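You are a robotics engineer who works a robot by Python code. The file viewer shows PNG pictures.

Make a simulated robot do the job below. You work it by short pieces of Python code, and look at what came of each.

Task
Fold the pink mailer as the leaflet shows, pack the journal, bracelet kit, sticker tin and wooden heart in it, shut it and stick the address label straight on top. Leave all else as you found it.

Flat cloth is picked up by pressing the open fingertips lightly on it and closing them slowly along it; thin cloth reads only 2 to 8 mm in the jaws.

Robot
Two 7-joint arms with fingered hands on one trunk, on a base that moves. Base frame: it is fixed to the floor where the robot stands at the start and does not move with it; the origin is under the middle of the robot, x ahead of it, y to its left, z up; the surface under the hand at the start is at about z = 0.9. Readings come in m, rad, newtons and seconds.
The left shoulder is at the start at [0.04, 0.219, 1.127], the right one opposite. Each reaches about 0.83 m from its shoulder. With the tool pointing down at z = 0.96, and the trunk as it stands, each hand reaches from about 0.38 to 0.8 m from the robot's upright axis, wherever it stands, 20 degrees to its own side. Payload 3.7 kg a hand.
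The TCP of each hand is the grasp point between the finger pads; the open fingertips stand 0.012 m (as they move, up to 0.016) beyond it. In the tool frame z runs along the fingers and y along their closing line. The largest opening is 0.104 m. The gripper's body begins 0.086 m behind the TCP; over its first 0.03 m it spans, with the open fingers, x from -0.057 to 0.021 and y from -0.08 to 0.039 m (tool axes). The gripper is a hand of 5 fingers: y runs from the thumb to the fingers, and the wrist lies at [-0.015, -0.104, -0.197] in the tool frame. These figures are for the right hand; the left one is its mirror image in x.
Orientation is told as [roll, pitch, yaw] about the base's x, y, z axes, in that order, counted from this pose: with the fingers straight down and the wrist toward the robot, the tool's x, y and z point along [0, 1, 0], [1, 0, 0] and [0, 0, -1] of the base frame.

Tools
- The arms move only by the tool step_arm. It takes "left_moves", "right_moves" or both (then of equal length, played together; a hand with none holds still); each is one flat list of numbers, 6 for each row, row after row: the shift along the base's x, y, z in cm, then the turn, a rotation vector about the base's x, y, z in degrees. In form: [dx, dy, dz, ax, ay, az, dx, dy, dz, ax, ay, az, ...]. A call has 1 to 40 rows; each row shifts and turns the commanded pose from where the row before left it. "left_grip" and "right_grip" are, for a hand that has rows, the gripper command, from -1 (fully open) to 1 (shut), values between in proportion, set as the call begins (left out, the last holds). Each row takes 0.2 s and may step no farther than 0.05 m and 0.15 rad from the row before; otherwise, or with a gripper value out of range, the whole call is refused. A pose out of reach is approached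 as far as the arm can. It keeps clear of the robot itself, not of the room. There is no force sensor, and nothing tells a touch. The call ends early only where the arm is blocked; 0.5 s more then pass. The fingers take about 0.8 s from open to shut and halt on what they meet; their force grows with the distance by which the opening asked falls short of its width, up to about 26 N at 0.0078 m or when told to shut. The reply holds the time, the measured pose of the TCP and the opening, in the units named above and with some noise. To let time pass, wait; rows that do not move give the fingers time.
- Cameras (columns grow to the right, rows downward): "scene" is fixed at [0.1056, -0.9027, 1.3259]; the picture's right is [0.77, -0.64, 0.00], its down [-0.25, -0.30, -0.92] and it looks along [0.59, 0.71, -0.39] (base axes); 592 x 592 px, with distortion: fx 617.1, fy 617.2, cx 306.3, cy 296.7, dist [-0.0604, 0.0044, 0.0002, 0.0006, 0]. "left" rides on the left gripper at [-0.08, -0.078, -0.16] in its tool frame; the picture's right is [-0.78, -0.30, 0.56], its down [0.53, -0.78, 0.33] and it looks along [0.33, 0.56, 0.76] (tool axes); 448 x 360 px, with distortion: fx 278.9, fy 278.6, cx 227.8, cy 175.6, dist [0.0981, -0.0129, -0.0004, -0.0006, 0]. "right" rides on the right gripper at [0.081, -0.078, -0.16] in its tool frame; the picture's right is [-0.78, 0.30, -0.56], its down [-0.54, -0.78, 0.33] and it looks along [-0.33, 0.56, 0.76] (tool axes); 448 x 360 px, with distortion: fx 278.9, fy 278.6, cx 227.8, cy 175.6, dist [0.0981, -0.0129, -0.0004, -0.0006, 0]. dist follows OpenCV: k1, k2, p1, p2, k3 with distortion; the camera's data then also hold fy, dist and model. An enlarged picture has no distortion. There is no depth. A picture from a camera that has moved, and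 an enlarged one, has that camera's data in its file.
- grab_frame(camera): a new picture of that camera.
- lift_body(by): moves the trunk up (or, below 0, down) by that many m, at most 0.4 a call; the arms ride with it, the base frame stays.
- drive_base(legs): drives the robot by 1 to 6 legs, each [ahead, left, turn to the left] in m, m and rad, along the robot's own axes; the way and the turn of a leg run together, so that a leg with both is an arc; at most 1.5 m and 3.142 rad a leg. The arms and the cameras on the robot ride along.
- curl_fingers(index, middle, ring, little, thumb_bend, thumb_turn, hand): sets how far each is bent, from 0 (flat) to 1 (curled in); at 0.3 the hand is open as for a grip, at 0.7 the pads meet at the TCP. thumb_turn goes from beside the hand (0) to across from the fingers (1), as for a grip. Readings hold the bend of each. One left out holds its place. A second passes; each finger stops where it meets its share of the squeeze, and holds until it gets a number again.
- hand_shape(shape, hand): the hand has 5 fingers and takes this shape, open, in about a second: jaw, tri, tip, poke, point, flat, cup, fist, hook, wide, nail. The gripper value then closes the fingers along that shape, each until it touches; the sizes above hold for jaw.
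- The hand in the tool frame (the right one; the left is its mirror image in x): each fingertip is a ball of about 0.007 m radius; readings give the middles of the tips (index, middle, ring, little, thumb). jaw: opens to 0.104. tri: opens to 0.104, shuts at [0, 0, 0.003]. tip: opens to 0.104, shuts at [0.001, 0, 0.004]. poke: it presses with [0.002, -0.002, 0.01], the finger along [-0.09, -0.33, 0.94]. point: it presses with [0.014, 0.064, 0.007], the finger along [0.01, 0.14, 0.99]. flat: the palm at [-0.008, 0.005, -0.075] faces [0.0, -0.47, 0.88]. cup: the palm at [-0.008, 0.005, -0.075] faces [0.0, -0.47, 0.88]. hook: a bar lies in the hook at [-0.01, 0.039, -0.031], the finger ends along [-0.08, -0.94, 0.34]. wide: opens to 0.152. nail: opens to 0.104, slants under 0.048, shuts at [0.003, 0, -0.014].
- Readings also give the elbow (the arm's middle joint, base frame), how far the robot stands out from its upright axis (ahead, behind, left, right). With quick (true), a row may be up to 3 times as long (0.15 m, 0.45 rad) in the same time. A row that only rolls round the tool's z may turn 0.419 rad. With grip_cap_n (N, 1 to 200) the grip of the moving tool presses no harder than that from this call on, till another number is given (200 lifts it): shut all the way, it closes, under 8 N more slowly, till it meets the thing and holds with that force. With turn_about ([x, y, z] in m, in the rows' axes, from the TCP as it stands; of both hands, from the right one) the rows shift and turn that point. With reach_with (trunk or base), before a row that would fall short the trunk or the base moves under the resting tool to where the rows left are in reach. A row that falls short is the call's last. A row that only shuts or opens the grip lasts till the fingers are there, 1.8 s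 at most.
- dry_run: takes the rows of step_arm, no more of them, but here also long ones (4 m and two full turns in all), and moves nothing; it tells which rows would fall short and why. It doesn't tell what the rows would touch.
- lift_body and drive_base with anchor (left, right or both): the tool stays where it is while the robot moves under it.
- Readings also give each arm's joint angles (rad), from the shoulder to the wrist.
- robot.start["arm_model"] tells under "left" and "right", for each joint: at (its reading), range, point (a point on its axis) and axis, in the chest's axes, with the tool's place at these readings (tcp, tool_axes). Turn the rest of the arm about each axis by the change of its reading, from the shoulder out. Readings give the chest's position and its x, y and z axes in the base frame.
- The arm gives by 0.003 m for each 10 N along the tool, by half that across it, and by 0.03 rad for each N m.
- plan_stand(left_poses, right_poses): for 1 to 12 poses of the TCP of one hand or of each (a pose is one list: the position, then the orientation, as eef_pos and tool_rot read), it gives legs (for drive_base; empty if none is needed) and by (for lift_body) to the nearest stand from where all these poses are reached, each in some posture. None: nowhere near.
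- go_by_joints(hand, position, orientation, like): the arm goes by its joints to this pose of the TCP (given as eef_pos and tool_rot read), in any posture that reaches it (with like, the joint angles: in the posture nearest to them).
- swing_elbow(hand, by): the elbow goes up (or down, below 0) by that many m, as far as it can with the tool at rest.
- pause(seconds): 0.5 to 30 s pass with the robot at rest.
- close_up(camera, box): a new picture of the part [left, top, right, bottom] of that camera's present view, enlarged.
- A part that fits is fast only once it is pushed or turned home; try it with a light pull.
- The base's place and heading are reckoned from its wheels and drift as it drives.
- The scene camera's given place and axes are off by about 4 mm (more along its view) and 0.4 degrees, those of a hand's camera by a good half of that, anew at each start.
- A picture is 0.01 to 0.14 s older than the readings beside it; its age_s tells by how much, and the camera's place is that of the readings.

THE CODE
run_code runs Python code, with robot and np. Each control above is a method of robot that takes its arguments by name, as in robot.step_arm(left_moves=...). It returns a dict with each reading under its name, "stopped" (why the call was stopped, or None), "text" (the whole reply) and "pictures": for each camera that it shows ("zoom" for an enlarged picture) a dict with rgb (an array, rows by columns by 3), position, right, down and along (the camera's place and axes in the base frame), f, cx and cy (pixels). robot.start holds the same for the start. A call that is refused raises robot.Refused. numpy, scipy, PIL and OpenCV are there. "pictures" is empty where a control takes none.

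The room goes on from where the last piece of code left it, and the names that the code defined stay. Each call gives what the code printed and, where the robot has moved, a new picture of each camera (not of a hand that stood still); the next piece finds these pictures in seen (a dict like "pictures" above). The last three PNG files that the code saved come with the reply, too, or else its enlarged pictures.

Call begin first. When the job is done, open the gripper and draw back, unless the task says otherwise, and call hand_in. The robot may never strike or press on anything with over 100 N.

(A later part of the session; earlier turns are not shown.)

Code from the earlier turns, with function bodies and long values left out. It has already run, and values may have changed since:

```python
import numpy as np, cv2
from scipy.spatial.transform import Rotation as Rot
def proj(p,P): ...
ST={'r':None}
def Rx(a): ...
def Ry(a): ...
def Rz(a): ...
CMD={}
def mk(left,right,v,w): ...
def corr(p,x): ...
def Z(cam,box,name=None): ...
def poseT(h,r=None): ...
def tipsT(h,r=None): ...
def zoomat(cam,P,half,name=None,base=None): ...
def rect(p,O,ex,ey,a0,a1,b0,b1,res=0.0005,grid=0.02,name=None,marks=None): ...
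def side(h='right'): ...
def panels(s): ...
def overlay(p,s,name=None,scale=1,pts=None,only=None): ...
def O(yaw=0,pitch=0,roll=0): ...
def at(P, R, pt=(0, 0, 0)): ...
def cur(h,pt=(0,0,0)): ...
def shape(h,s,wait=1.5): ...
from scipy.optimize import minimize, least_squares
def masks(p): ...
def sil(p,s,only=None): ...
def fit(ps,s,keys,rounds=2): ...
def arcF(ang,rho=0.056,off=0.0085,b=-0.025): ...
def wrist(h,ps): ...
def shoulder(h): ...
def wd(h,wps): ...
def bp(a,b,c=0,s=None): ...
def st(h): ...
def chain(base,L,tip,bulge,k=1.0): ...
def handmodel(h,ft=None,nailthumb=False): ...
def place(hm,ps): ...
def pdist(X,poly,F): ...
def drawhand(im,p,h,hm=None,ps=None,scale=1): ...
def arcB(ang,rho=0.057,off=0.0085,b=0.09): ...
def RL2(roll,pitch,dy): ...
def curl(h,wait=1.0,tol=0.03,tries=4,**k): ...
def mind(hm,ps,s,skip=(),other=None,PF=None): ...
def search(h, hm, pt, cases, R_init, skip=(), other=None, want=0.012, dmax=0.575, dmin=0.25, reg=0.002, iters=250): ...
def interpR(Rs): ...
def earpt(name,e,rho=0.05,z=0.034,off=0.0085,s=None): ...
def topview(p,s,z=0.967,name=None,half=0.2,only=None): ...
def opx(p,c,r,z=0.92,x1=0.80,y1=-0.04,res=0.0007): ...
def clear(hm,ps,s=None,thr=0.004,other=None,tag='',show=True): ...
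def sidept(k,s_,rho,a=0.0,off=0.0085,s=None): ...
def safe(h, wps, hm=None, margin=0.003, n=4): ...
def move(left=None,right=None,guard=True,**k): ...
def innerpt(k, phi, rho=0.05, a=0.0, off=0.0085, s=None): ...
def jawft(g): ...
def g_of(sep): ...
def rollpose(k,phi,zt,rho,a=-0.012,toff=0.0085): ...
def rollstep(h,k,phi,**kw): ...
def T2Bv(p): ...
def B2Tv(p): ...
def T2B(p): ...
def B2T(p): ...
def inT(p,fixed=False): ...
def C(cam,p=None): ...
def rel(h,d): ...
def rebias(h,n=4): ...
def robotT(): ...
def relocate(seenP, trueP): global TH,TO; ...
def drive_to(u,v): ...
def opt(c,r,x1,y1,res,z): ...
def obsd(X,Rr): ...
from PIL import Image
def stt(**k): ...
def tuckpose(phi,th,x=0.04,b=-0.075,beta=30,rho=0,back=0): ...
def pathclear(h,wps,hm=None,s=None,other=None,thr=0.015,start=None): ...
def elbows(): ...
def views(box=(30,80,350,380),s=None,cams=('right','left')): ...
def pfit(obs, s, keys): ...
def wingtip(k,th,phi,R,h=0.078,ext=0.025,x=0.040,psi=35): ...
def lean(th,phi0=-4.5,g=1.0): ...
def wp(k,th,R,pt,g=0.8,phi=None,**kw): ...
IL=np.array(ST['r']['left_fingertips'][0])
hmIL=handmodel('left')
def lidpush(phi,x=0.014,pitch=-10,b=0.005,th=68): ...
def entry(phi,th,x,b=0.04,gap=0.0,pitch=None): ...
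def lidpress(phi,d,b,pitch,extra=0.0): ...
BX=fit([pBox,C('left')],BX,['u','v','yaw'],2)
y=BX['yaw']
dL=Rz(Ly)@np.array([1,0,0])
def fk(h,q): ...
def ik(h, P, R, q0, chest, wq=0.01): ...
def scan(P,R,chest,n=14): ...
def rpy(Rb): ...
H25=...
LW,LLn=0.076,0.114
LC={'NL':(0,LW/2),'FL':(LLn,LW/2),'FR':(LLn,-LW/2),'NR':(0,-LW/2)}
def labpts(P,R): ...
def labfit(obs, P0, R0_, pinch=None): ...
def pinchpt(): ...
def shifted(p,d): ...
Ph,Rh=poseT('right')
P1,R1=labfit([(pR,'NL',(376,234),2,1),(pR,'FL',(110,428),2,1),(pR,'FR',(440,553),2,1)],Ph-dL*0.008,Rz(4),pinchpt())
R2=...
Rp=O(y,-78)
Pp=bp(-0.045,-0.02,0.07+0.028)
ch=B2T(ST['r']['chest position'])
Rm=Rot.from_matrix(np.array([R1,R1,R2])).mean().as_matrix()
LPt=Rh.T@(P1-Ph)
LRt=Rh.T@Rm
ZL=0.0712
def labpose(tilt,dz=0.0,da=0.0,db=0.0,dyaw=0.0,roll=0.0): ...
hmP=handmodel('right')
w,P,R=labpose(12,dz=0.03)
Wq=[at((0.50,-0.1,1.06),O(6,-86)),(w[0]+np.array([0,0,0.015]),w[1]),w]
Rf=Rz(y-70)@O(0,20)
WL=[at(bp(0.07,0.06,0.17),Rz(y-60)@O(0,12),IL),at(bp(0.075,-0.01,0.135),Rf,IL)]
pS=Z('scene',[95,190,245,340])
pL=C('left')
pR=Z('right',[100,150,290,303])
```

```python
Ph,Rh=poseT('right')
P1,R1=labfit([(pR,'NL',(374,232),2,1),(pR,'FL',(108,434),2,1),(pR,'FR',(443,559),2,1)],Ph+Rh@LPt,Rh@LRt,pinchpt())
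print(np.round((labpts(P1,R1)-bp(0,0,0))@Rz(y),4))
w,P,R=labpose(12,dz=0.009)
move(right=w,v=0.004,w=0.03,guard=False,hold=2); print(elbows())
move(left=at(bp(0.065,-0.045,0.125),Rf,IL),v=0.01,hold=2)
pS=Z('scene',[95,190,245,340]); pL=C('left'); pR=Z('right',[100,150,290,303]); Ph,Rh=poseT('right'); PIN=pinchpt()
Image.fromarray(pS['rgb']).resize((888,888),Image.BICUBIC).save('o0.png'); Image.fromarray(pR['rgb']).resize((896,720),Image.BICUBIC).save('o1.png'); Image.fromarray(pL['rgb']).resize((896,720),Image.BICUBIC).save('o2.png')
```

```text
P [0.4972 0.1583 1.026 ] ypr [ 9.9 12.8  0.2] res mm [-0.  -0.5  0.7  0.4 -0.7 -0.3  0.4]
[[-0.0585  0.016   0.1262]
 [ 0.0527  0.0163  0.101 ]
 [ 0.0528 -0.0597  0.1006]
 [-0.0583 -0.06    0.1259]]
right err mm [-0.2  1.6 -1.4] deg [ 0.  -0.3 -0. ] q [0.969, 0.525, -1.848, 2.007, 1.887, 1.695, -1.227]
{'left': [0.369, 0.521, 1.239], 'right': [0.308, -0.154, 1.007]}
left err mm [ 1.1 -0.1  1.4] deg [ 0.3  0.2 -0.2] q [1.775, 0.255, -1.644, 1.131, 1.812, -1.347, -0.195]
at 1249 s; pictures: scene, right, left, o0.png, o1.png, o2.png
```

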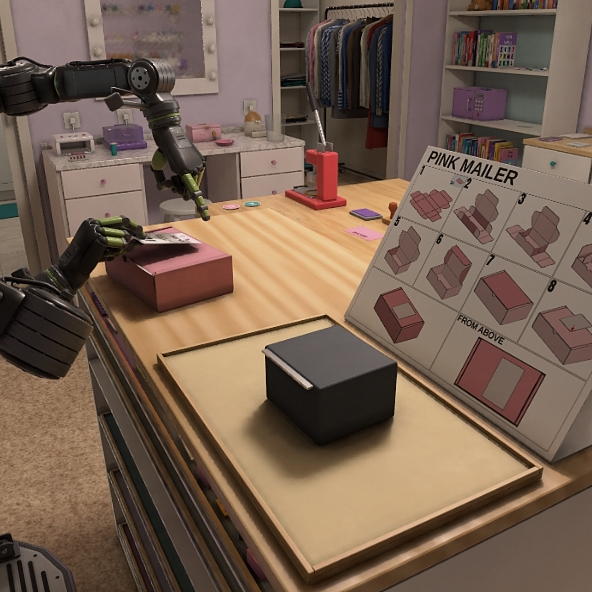

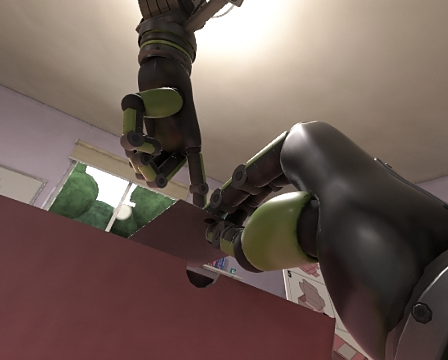

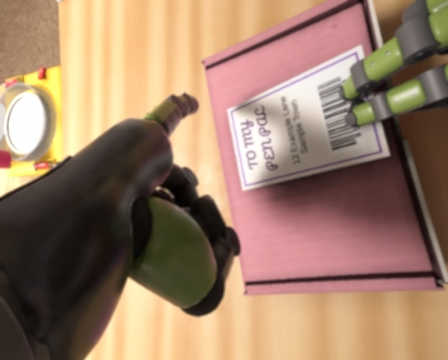

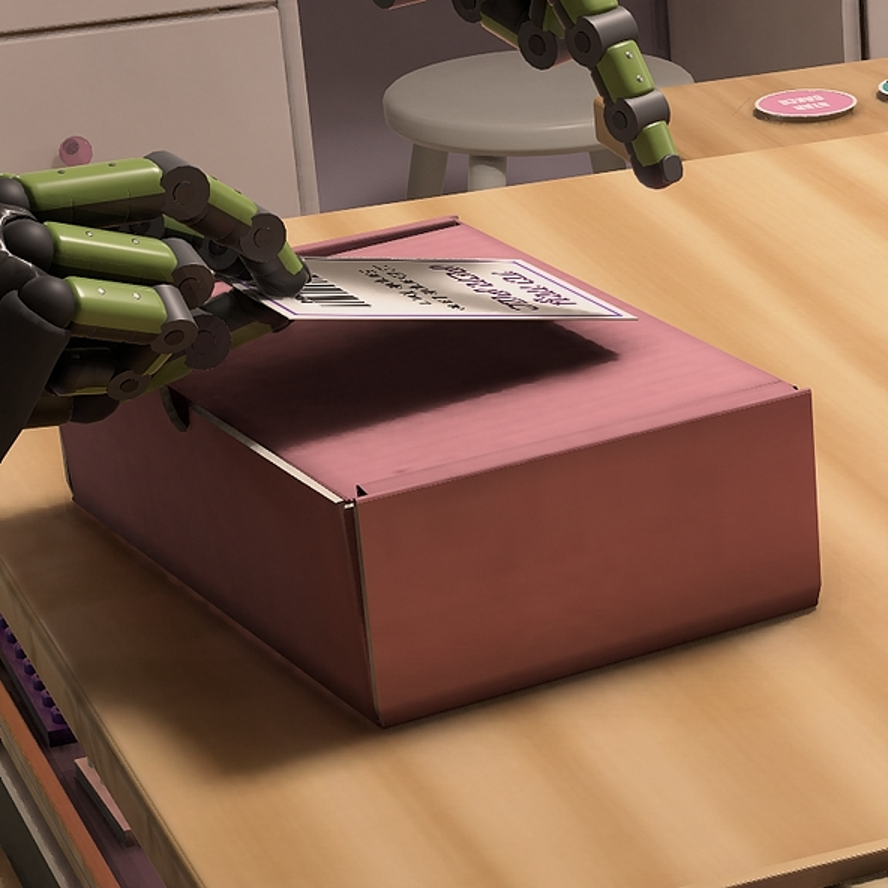

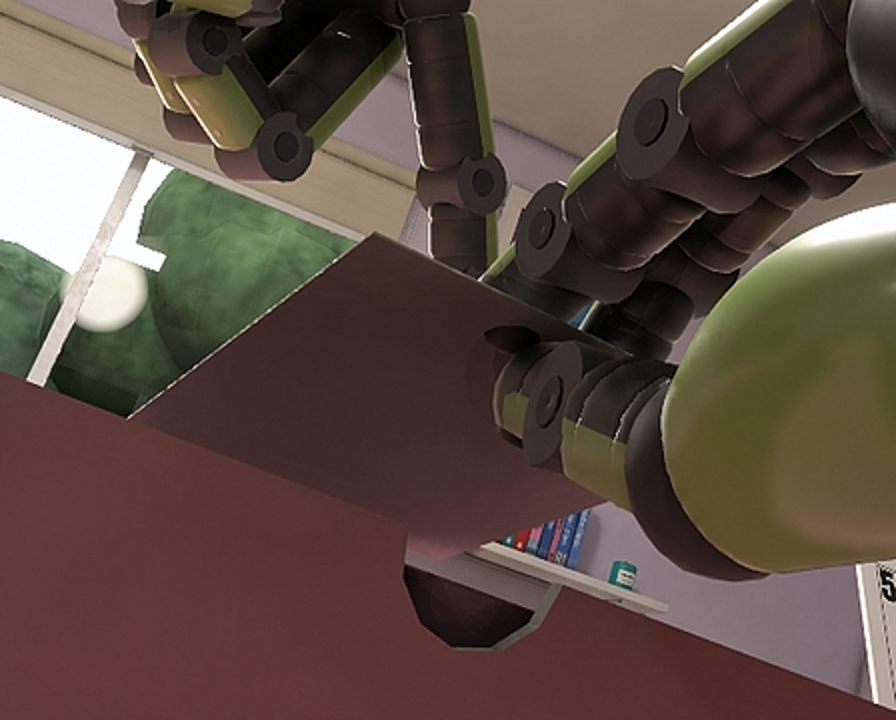

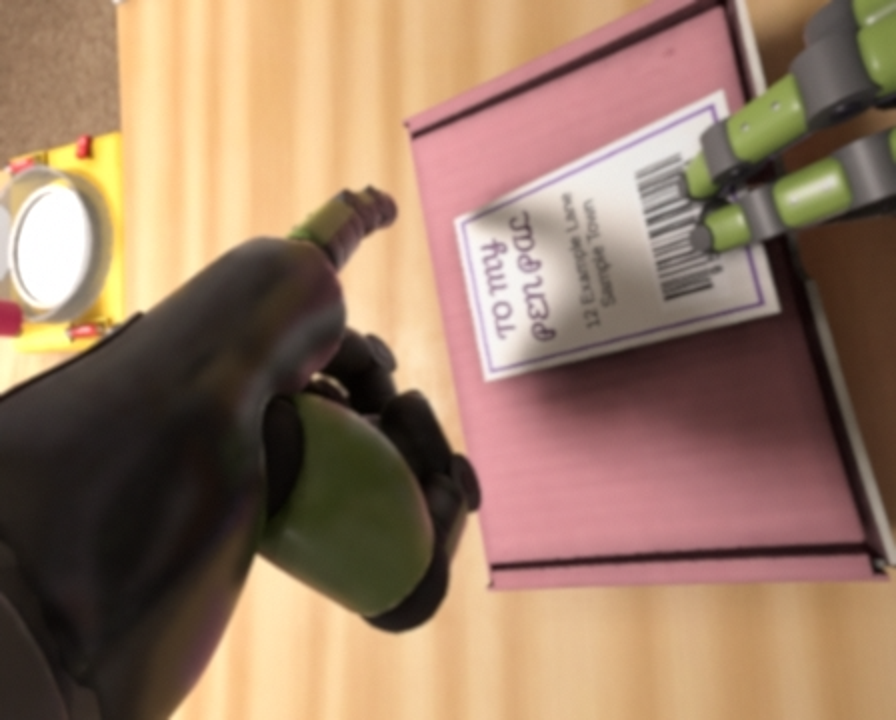

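```python
H26='''
BC={'BRt':(0.074,-0.1148,0.072),'FRt':(-0.074,-0.1148,0.072),'BLt':(0.074,0.1148,0.072),'FLt':(-0.074,0.1148,0.072),'BRb':(0.074,-0.114,0.0005),'FRb':(-0.074,-0.114,0.0005),'FLb':(-0.073,0.112,0.0005)}
def register(p,obs,k,rot=True):
    # move the camera (3 shifts, a yaw about the box) so that the box corners fit
    c=bp(0,0,0)
    def mod(x):
        Q=Rz(x[3]); q=dict(p); q['position']=c+Q@(np.array(p['position'])-c)+x[:3]*0.001
        for n in ('right','down','along'): q[n]=Q@np.array(p[n])
        return q
    def res(x):
        q=mod(x); r=[]
        for n,px in obs.items():
            X=bp(*BC[n]); r+=list(((proj(q,X)[0]+0.5)*k-0.5-np.array(px))/k/q['f']*np.linalg.norm(X-q['position'])*1000)
        return np.r_[r,x[:3]*0.05,x[3]*0.2]
    o=least_squares(res,np.zeros(4)); print('reg',np.round(o.x,1),np.round(o.fun[:-4],1)); return mod(o.x)
def inbox(X): return np.round((np.array(X)-bp(0,0,0))@Rz(BX['yaw']),4)
'''
open('helpers26.py','w').write(H26); exec(H26)
OBS_S={'BRt':(811,389),'FRt':(357,501),'BLt':(457,216),'BRb':(819,604),'FRb':(386,726),'FLb':(72,498)}
qS=register(pS,OBS_S,1.5)
qL=register(pL,{'BRt':(404,122),'BLt':(489,588),'FLt':(886,580)},2)
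obs=[(qS,'NR',(292,320),1.5,1),(qS,'FL',(518,259),1.5,1),(qS,'FR',(639,319),1.5,1),(qL,'NL',(781,312),2,1),(qL,'FL',(485,381),2,1),(qL,'FR',(454,218),2,1),(qL,'NR',(723,90),2,1)]
P3,R3=labfit(obs,Ph+Rh@LPt,Rh@LRt)
print(inbox(labpts(P3,R3)), 'yaw rel',Rot.from_matrix(R3).as_euler('ZYX',degrees=True)[0]-y)
print(inbox(labpts(Ph+Rh@LPt,Rh@LRt)))
im=rect(qL,bp(0,0,0.079),-Rz(y)[:,1],-Rz(y)[:,0],-0.135,0.135,-0.095,0.095,res=0.0003,grid=0.02,name='o0.png')
```

```text
reg [-7.1 -7.9  4.4  0.3] [-0.2 -1.2  0.2 -1.2 -0.6 -0.7  0.5 -0.4 -1.3  0.9  1.5  2.4]
reg [-0.9 -1.6  3.6  0.4] [ 0.4  0.7 -1.4 -0.3  0.7 -0.4]
P [0.4933 0.1631 1.0056] ypr [10.2 11.3  0.1] res mm [ 0.5 -0.2  0.  -0.4 -0.4 -1.2 -1.2 -0.7  1.2 -1.1  1.5  0.2  0.1  1. ]
[[-0.0618  0.0214  0.1057]
 [ 0.05    0.0223  0.0834]
 [ 0.0506 -0.0537  0.0834]
 [-0.0612 -0.0546  0.1056]] yaw rel 0.48594382059200214
[[-0.054   0.0198  0.1025]
 [ 0.0576  0.0196  0.0792]
 [ 0.0574 -0.0564  0.0791]
 [-0.0542 -0.0562  0.1024]]
at 1249 s; pictures: o0.png
```

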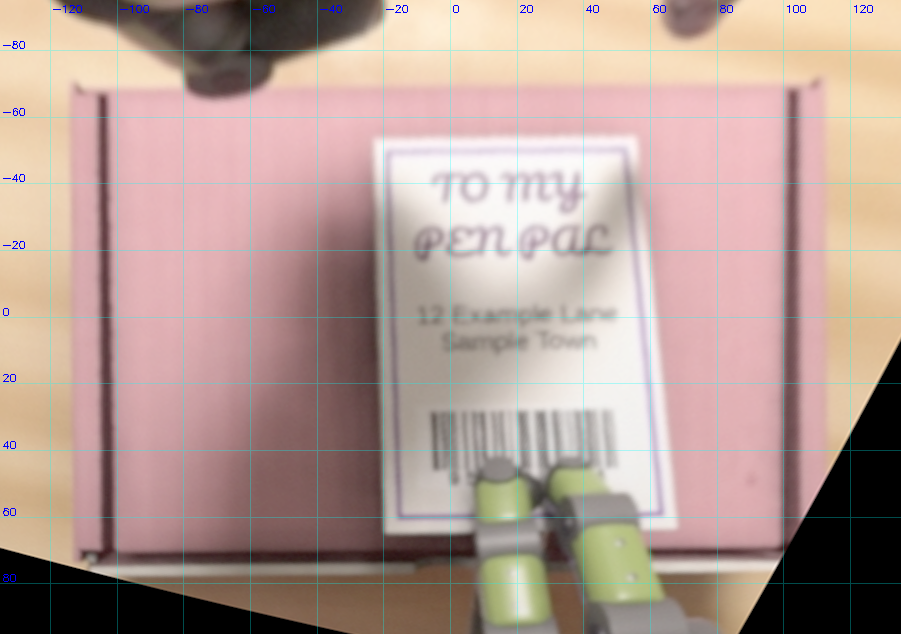

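```python
w,P,R=labpose(12,dz=0.002,da=0.006,db=-0.0035,dyaw=-0.4)
move(right=w,v=0.002,w=0.03,guard=False,hold=3)
pS=Z('scene',[95,190,245,340]); pL=C('left'); Ph,Rh=poseT('right')
Image.fromarray(pS['rgb']).resize((888,888),Image.BICUBIC).save('o0.png'); Image.fromarray(pL['rgb']).resize((896,720),Image.BICUBIC).save('o2.png')
print(inbox(labpts(Ph+Rh@LPt,Rh@LRt)))
```

```text
right err mm [ 0.7  1.2 -1.8] deg [ 0.  -0.2 -0.2] q [0.96, 0.522, -1.841, 1.97, 1.888, 1.688, -1.203]
[[-0.0472  0.0163  0.0951]
 [ 0.0644  0.0152  0.0719]
 [ 0.0636 -0.0608  0.0719]
 [-0.048  -0.0597  0.0951]]
at 1251 s; pictures: scene, right, o0.png, o2.png
```

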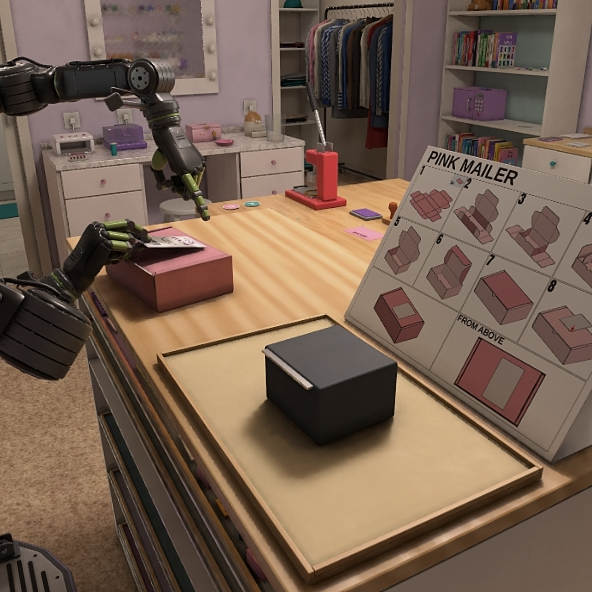

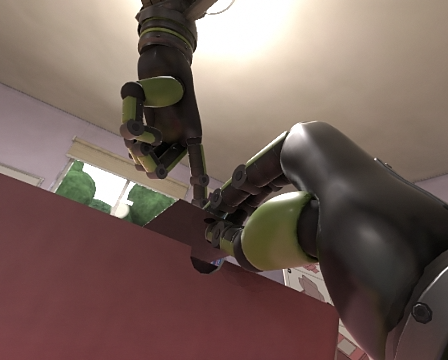

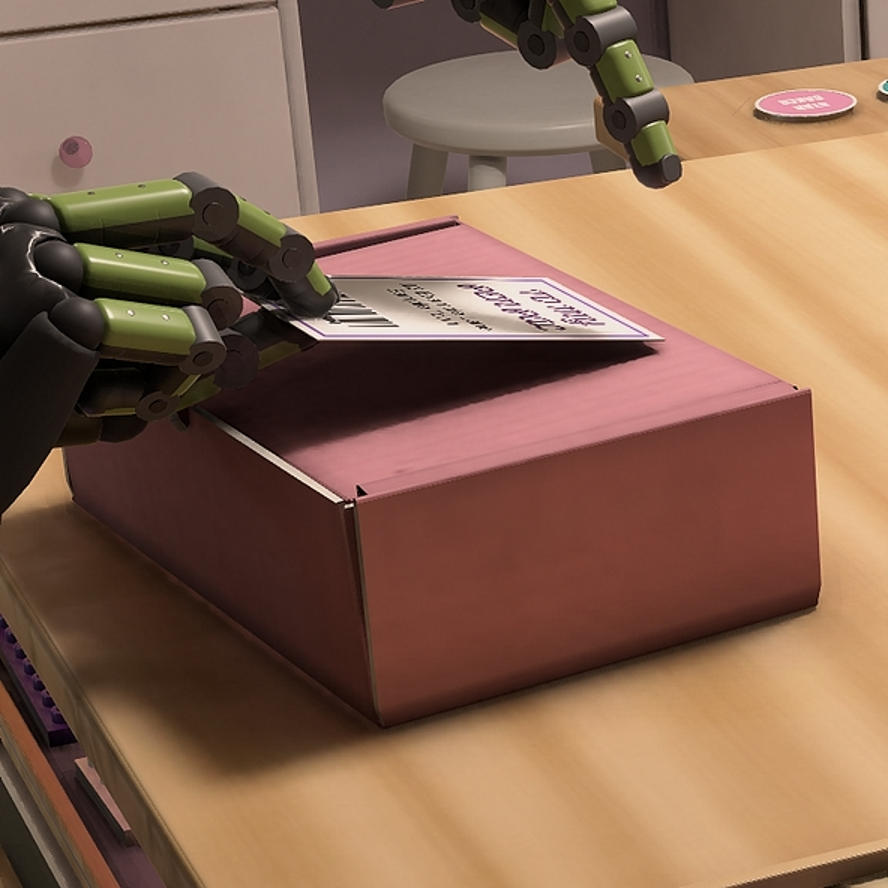

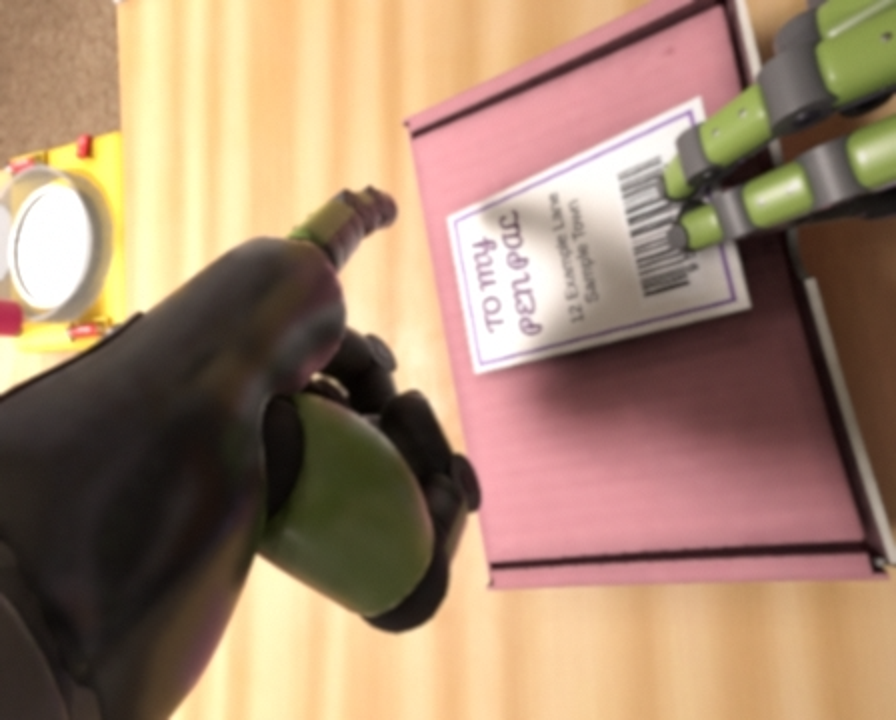

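```python
qS=register(pS,OBS_S,1.5)
qL=register(pL,{'BRt':(404,122),'BLt':(489,588),'FLt':(886,580)},2)
obs=[(qS,'NR',(320,339),1.5,1),(qS,'FL',(545,277),1.5,1),(qS,'FR',(665,340),1.5,1),(qL,'NL',(751,307),2,1),(qL,'FL',(475,375),2,1),(qL,'FR',(446,217),2,1),(qL,'NR',(701,97),2,1)]
P3,R3=labfit(obs,Ph+Rh@LPt,Rh@LRt)
print(inbox(labpts(P3,R3)), 'yaw rel',Rot.from_matrix(R3).as_euler('ZYX',degrees=True)[0]-y)
im=rect(qL,bp(0,0,0.071),-Rz(y)[:,1],-Rz(y)[:,0],-0.135,0.135,-0.095,0.095,res=0.0003,grid=0.02,name='o0.png')
print(inbox(tipsT('left')[0]), inbox(tipsT('right')))
```

```text
reg [-7.1 -7.9  4.4  0.3] [-0.2 -1.2  0.2 -1.2 -0.6 -0.7  0.5 -0.4 -1.3  0.9  1.5  2.4]
reg [-0.8 -1.8  3.6  0.4] [ 0.4  0.7 -1.4 -0.3  0.8 -0.4]
P [0.5006 0.1606 0.9995] ypr [ 9.8 11.5  0.4] res mm [ 0.7 -0.   0.1 -0.5 -0.2 -1.4 -0.8 -0.2  1.1 -1.4  1.8  0.3 -0.3  0.8]
[[-0.0548  0.0177  0.0998]
 [ 0.057   0.0179  0.0771]
 [ 0.057  -0.0581  0.0765]
 [-0.0547 -0.0583  0.0993]] yaw rel 0.11922703862710549
[ 0.0662 -0.0451  0.1264] [[-0.04   -0.01    0.0998]
 [-0.0408 -0.0277  0.101 ]
 [-0.1114 -0.0424  0.0971]
 [-0.1164 -0.0537  0.0942]
 [-0.0425 -0.0171  0.0884]]
at 1251 s; pictures: o0.png
```

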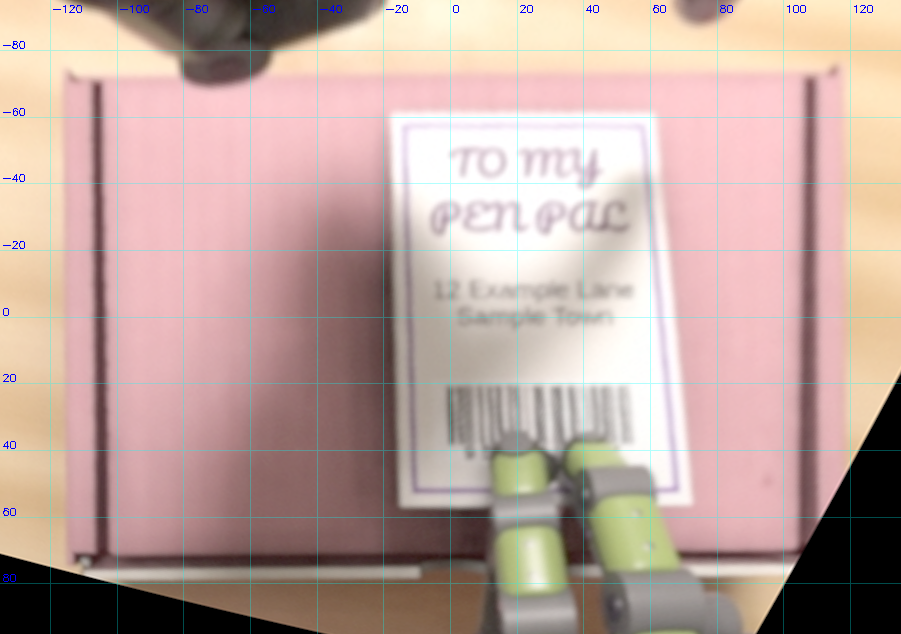

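```python
move(right=rel('right',(0,0,-0.003)),v=0.0015,guard=False,hold=1)
rebias('left',2)
IL3=np.array(ST['r']['left_fingertips'][0]); print(IL3)
move(left=[at(bp(0.052,-0.02,0.105),Rf,IL3),at(bp(0.051,-0.02,0.087),Rf,IL3)],v=0.005,hold=3)
print(inbox(tipsT('left')[0]))
pS=Z('scene',[150,210,230,290]); pL=Z('left',[130,40,330,201])
Image.fromarray(pS['rgb']).resize((888,888),Image.BICUBIC).save('o0.png'); Image.fromarray(pL['rgb']).resize((896,720),Image.BICUBIC).save('o2.png')
```

```text
right err mm [ 0.5  2.3 -1.3] deg [ 0.1 -0.2 -0.2] q [0.955, 0.518, -1.843, 1.962, 1.883, 1.689, -1.199]
[-0.0113  0.0961 -0.0256]
left err mm [-0.  -0.4 -0.2] deg [ 0.  -0.3  0.2] q [1.747, 0.377, -1.7, 1.33, 1.773, -1.25, -0.12]
[ 0.0513 -0.0203  0.0869]
at 1256 s; pictures: scene, right, left, o0.png, o2.png
```

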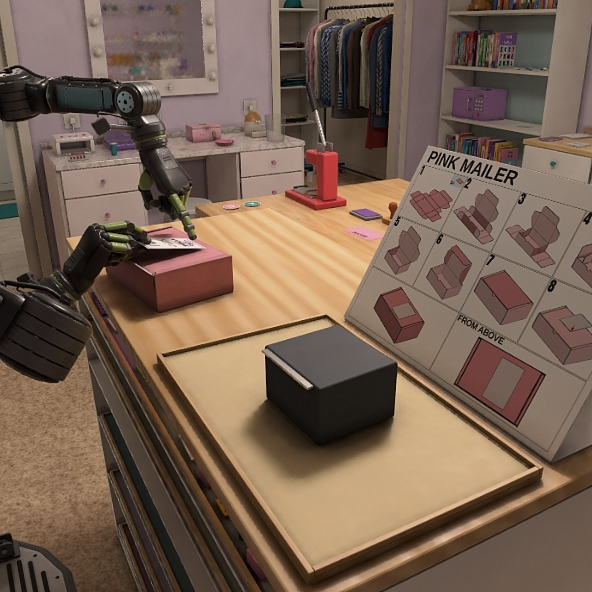

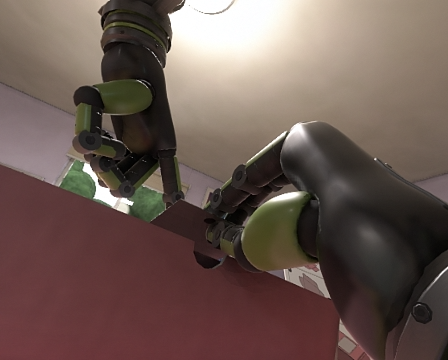

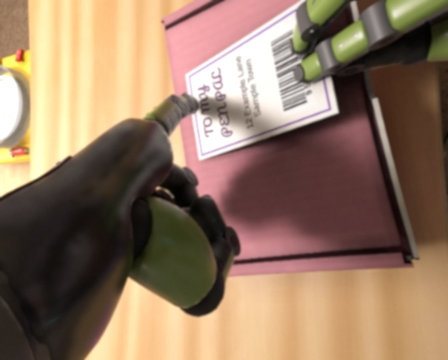

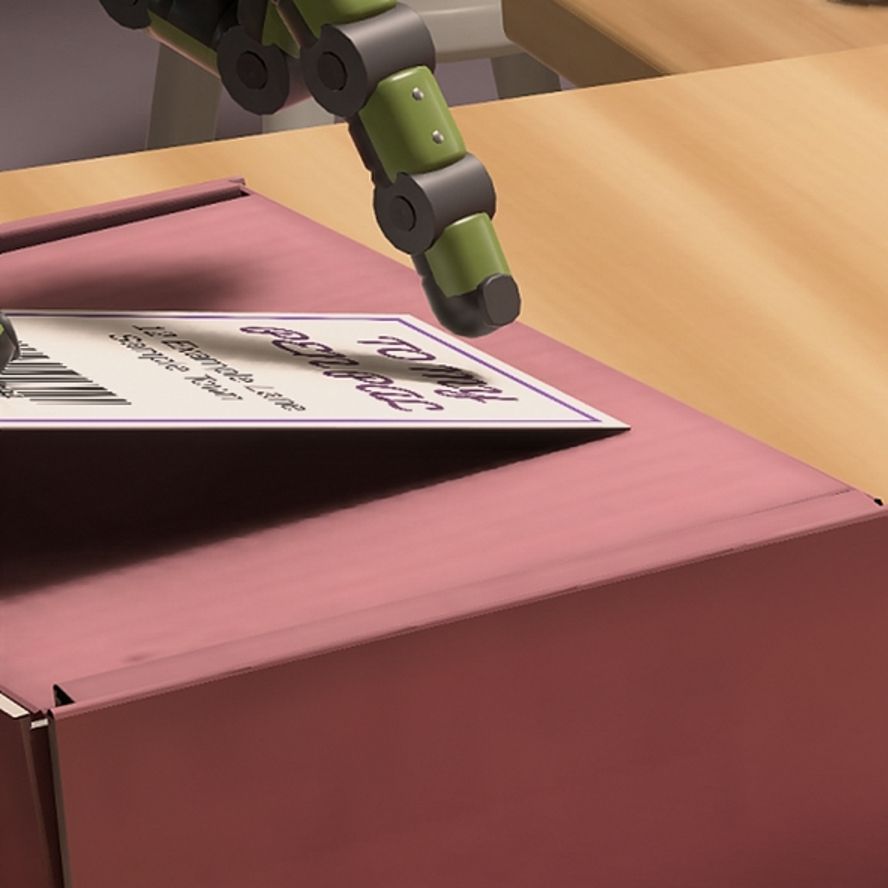

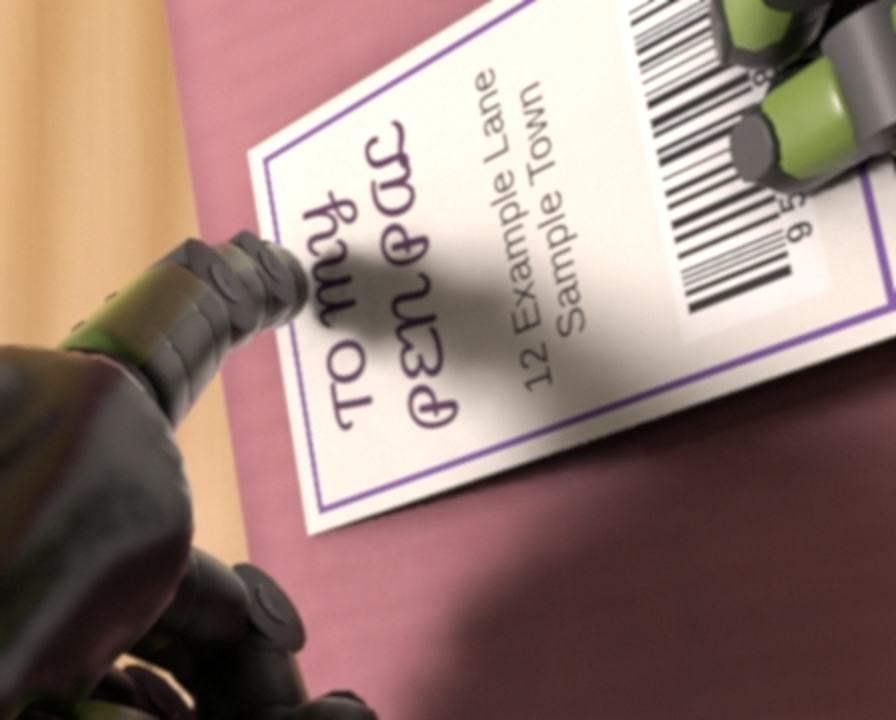

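```python
move(left=at(bp(0.051,-0.02,0.0725),Rf,IL3),v=0.0015,hold=3)
print(inbox(tipsT('left')[0]),ST['r']['left_fingertips'][0],ST['r']['right_fingertips'])
pS=Z('scene',[110,200,240,330]); pL=Z('left',[130,0,430,241])
Image.fromarray(pS['rgb']).resize((888,888),Image.BICUBIC).save('o0.png'); Image.fromarray(pL['rgb']).resize((896,720),Image.BICUBIC).save('o2.png')
```

```text
left err mm [ 1.  -1.6  3.9] deg [-1.2 -0.8  0.4] q [1.723, 0.386, -1.696, 1.34, 1.756, -1.216, -0.119]
[ 0.0511 -0.0214  0.077 ] [-0.0124, 0.0959, -0.0236] [[0.0085, 0.0035, 0.0039], [-0.0089, 0.0066, 0.0031], [-0.0254, -0.0039, -0.0664], [-0.0371, -0.0061, -0.071], [0.0001, -0.0073, 0.0028]]
at 1259 s; pictures: scene, left, o0.png, o2.png
```

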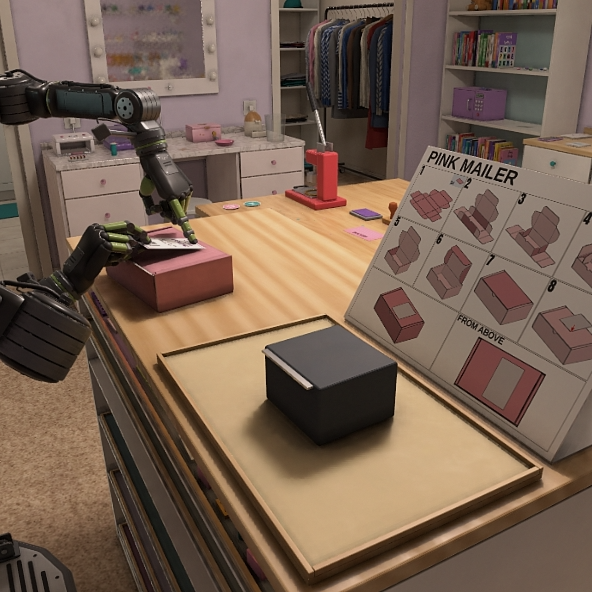

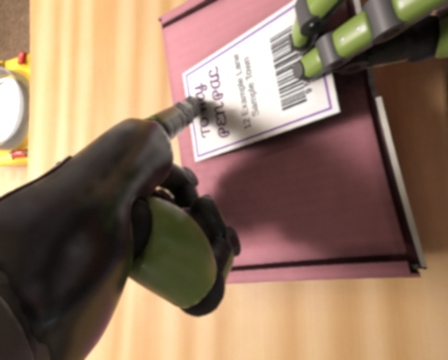

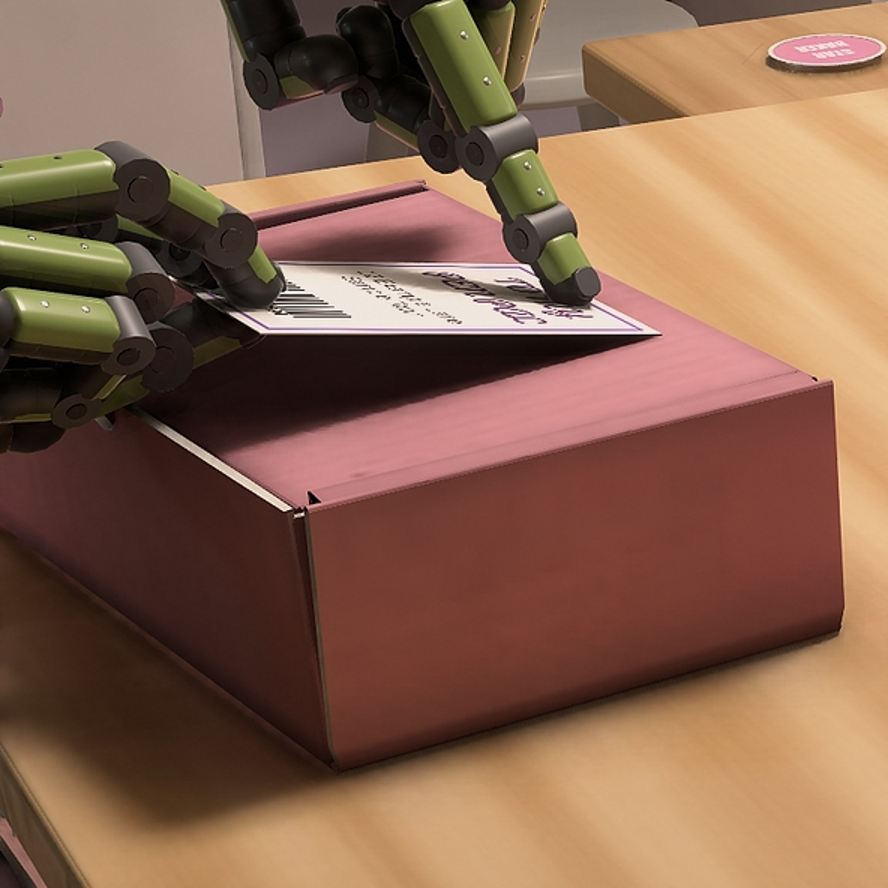

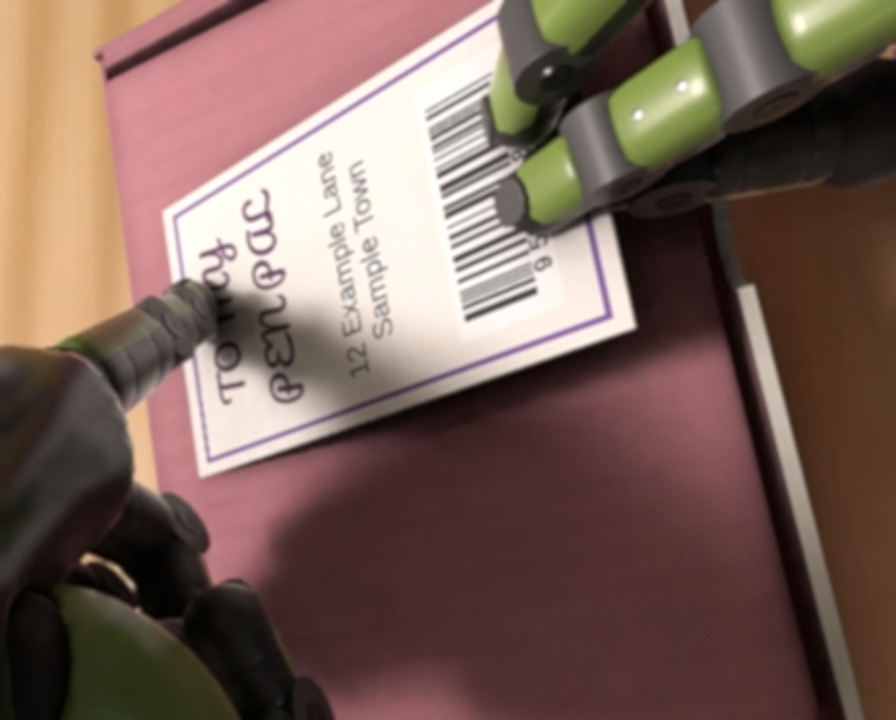

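```python
curl('right',index=0.55,middle=0.55,wait=0.8,tries=2)
Z('scene',[110,200,240,330],'o0.png')
Rb=Rz(y)
move(right=[rel('right',Rb@np.array([-0.010,0,-0.003])),rel('right',Rb@np.array([-0.022,0,-0.004])),rel('right',Rb@np.array([-0.04,0,0.0]))],v=0.0012,guard=False,hold=3)
pS=Z('scene',[110,200,240,330]); pL=Z('left',[130,0,430,241])
Image.fromarray(pS['rgb']).resize((888,888),Image.BICUBIC).save('o1.png'); Image.fromarray(pL['rgb']).resize((896,720),Image.BICUBIC).save('o2.png')
```

```text
right [0.53, 0.55, 1.0, 1.0, 0.74, 1.0] [[0.0051, 0.0252, 0.007], [-0.0109, 0.0256, 0.0038], [-0.0254, -0.0039, -0.0664], [-0.035, -0.0061, -0.072], [0.0001, -0.0073, 0.0028]]
right err mm [ 0.4 -0.2 -0.2] deg [ 0.1 -0.2 -0.2] q [0.864, 0.56, -1.831, 2.07, 1.78, 1.705, -1.286]
at 1271 s; pictures: scene, right, left, o0.png, o1.png, o2.png
```

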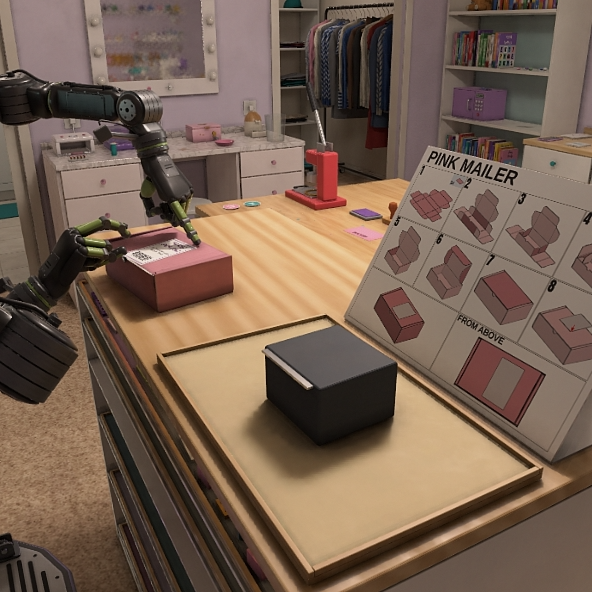

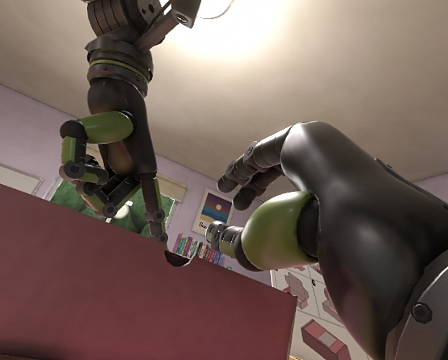

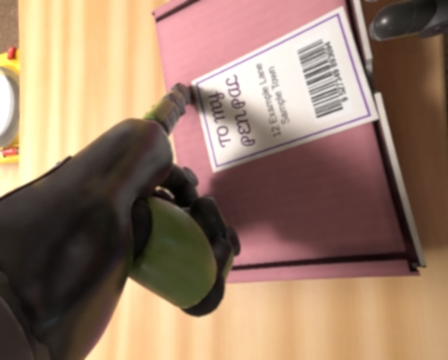

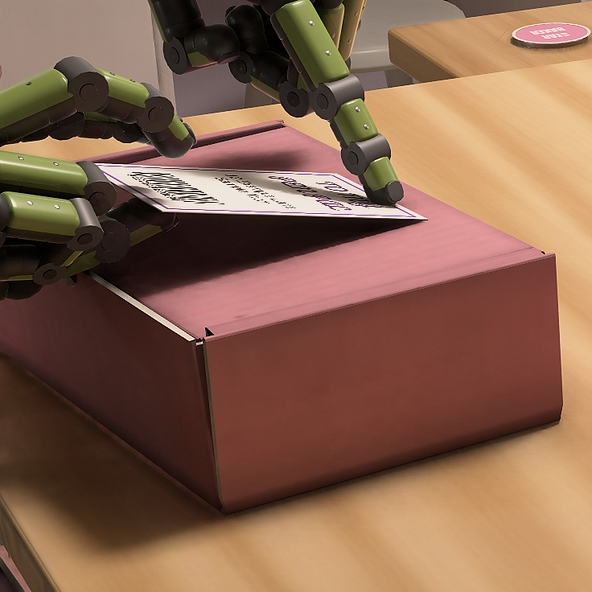

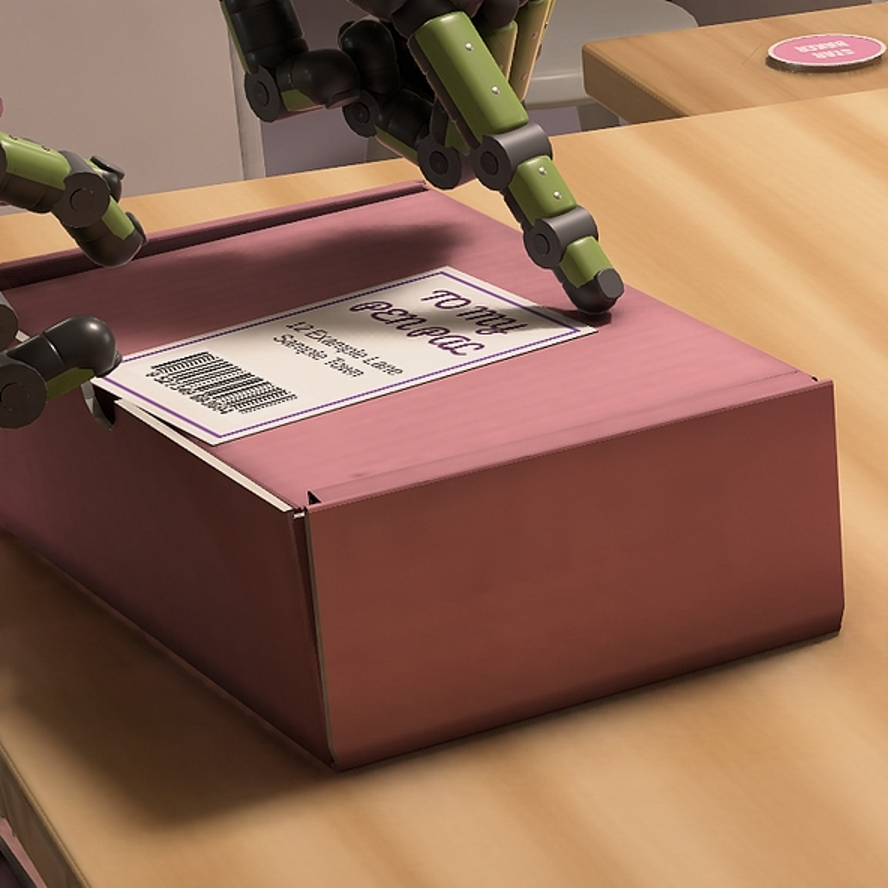

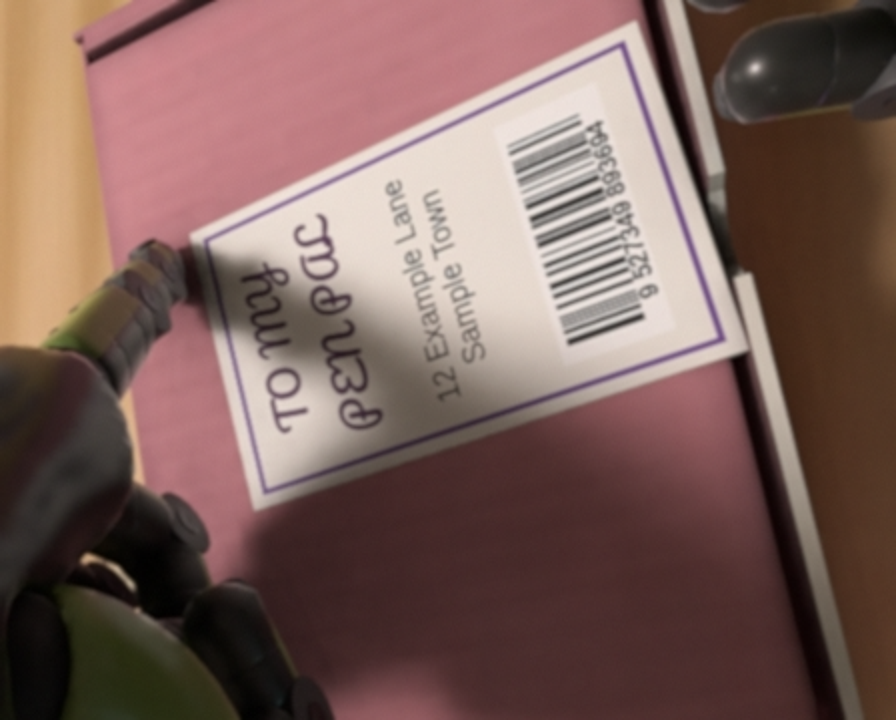

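```python
move(left=[rel('left',Rb@np.array([0.002,0,0.012])),at(bp(0.06,-0.03,0.125),Rf,IL3)],v=0.004,hold=2)
pS=Z('scene',[95,190,245,340]); pL=C('left')
Image.fromarray(pS['rgb']).resize((888,888),Image.BICUBIC).save('o0.png'); Image.fromarray(pL['rgb']).resize((896,720),Image.BICUBIC).save('o2.png')
pS2=Z('scene',[108,228,168,288]); Image.fromarray(pS2['rgb']).resize((888,888),Image.BICUBIC).save('o1.png')
```

```text
left err mm [-0.1 -1.5  1.3] deg [-0.2 -0.1  0.2] q [1.778, 0.323, -1.642, 1.225, 1.805, -1.333, -0.159]
at 1275 s; pictures: scene, left, o0.png, o2.png, o1.png
```

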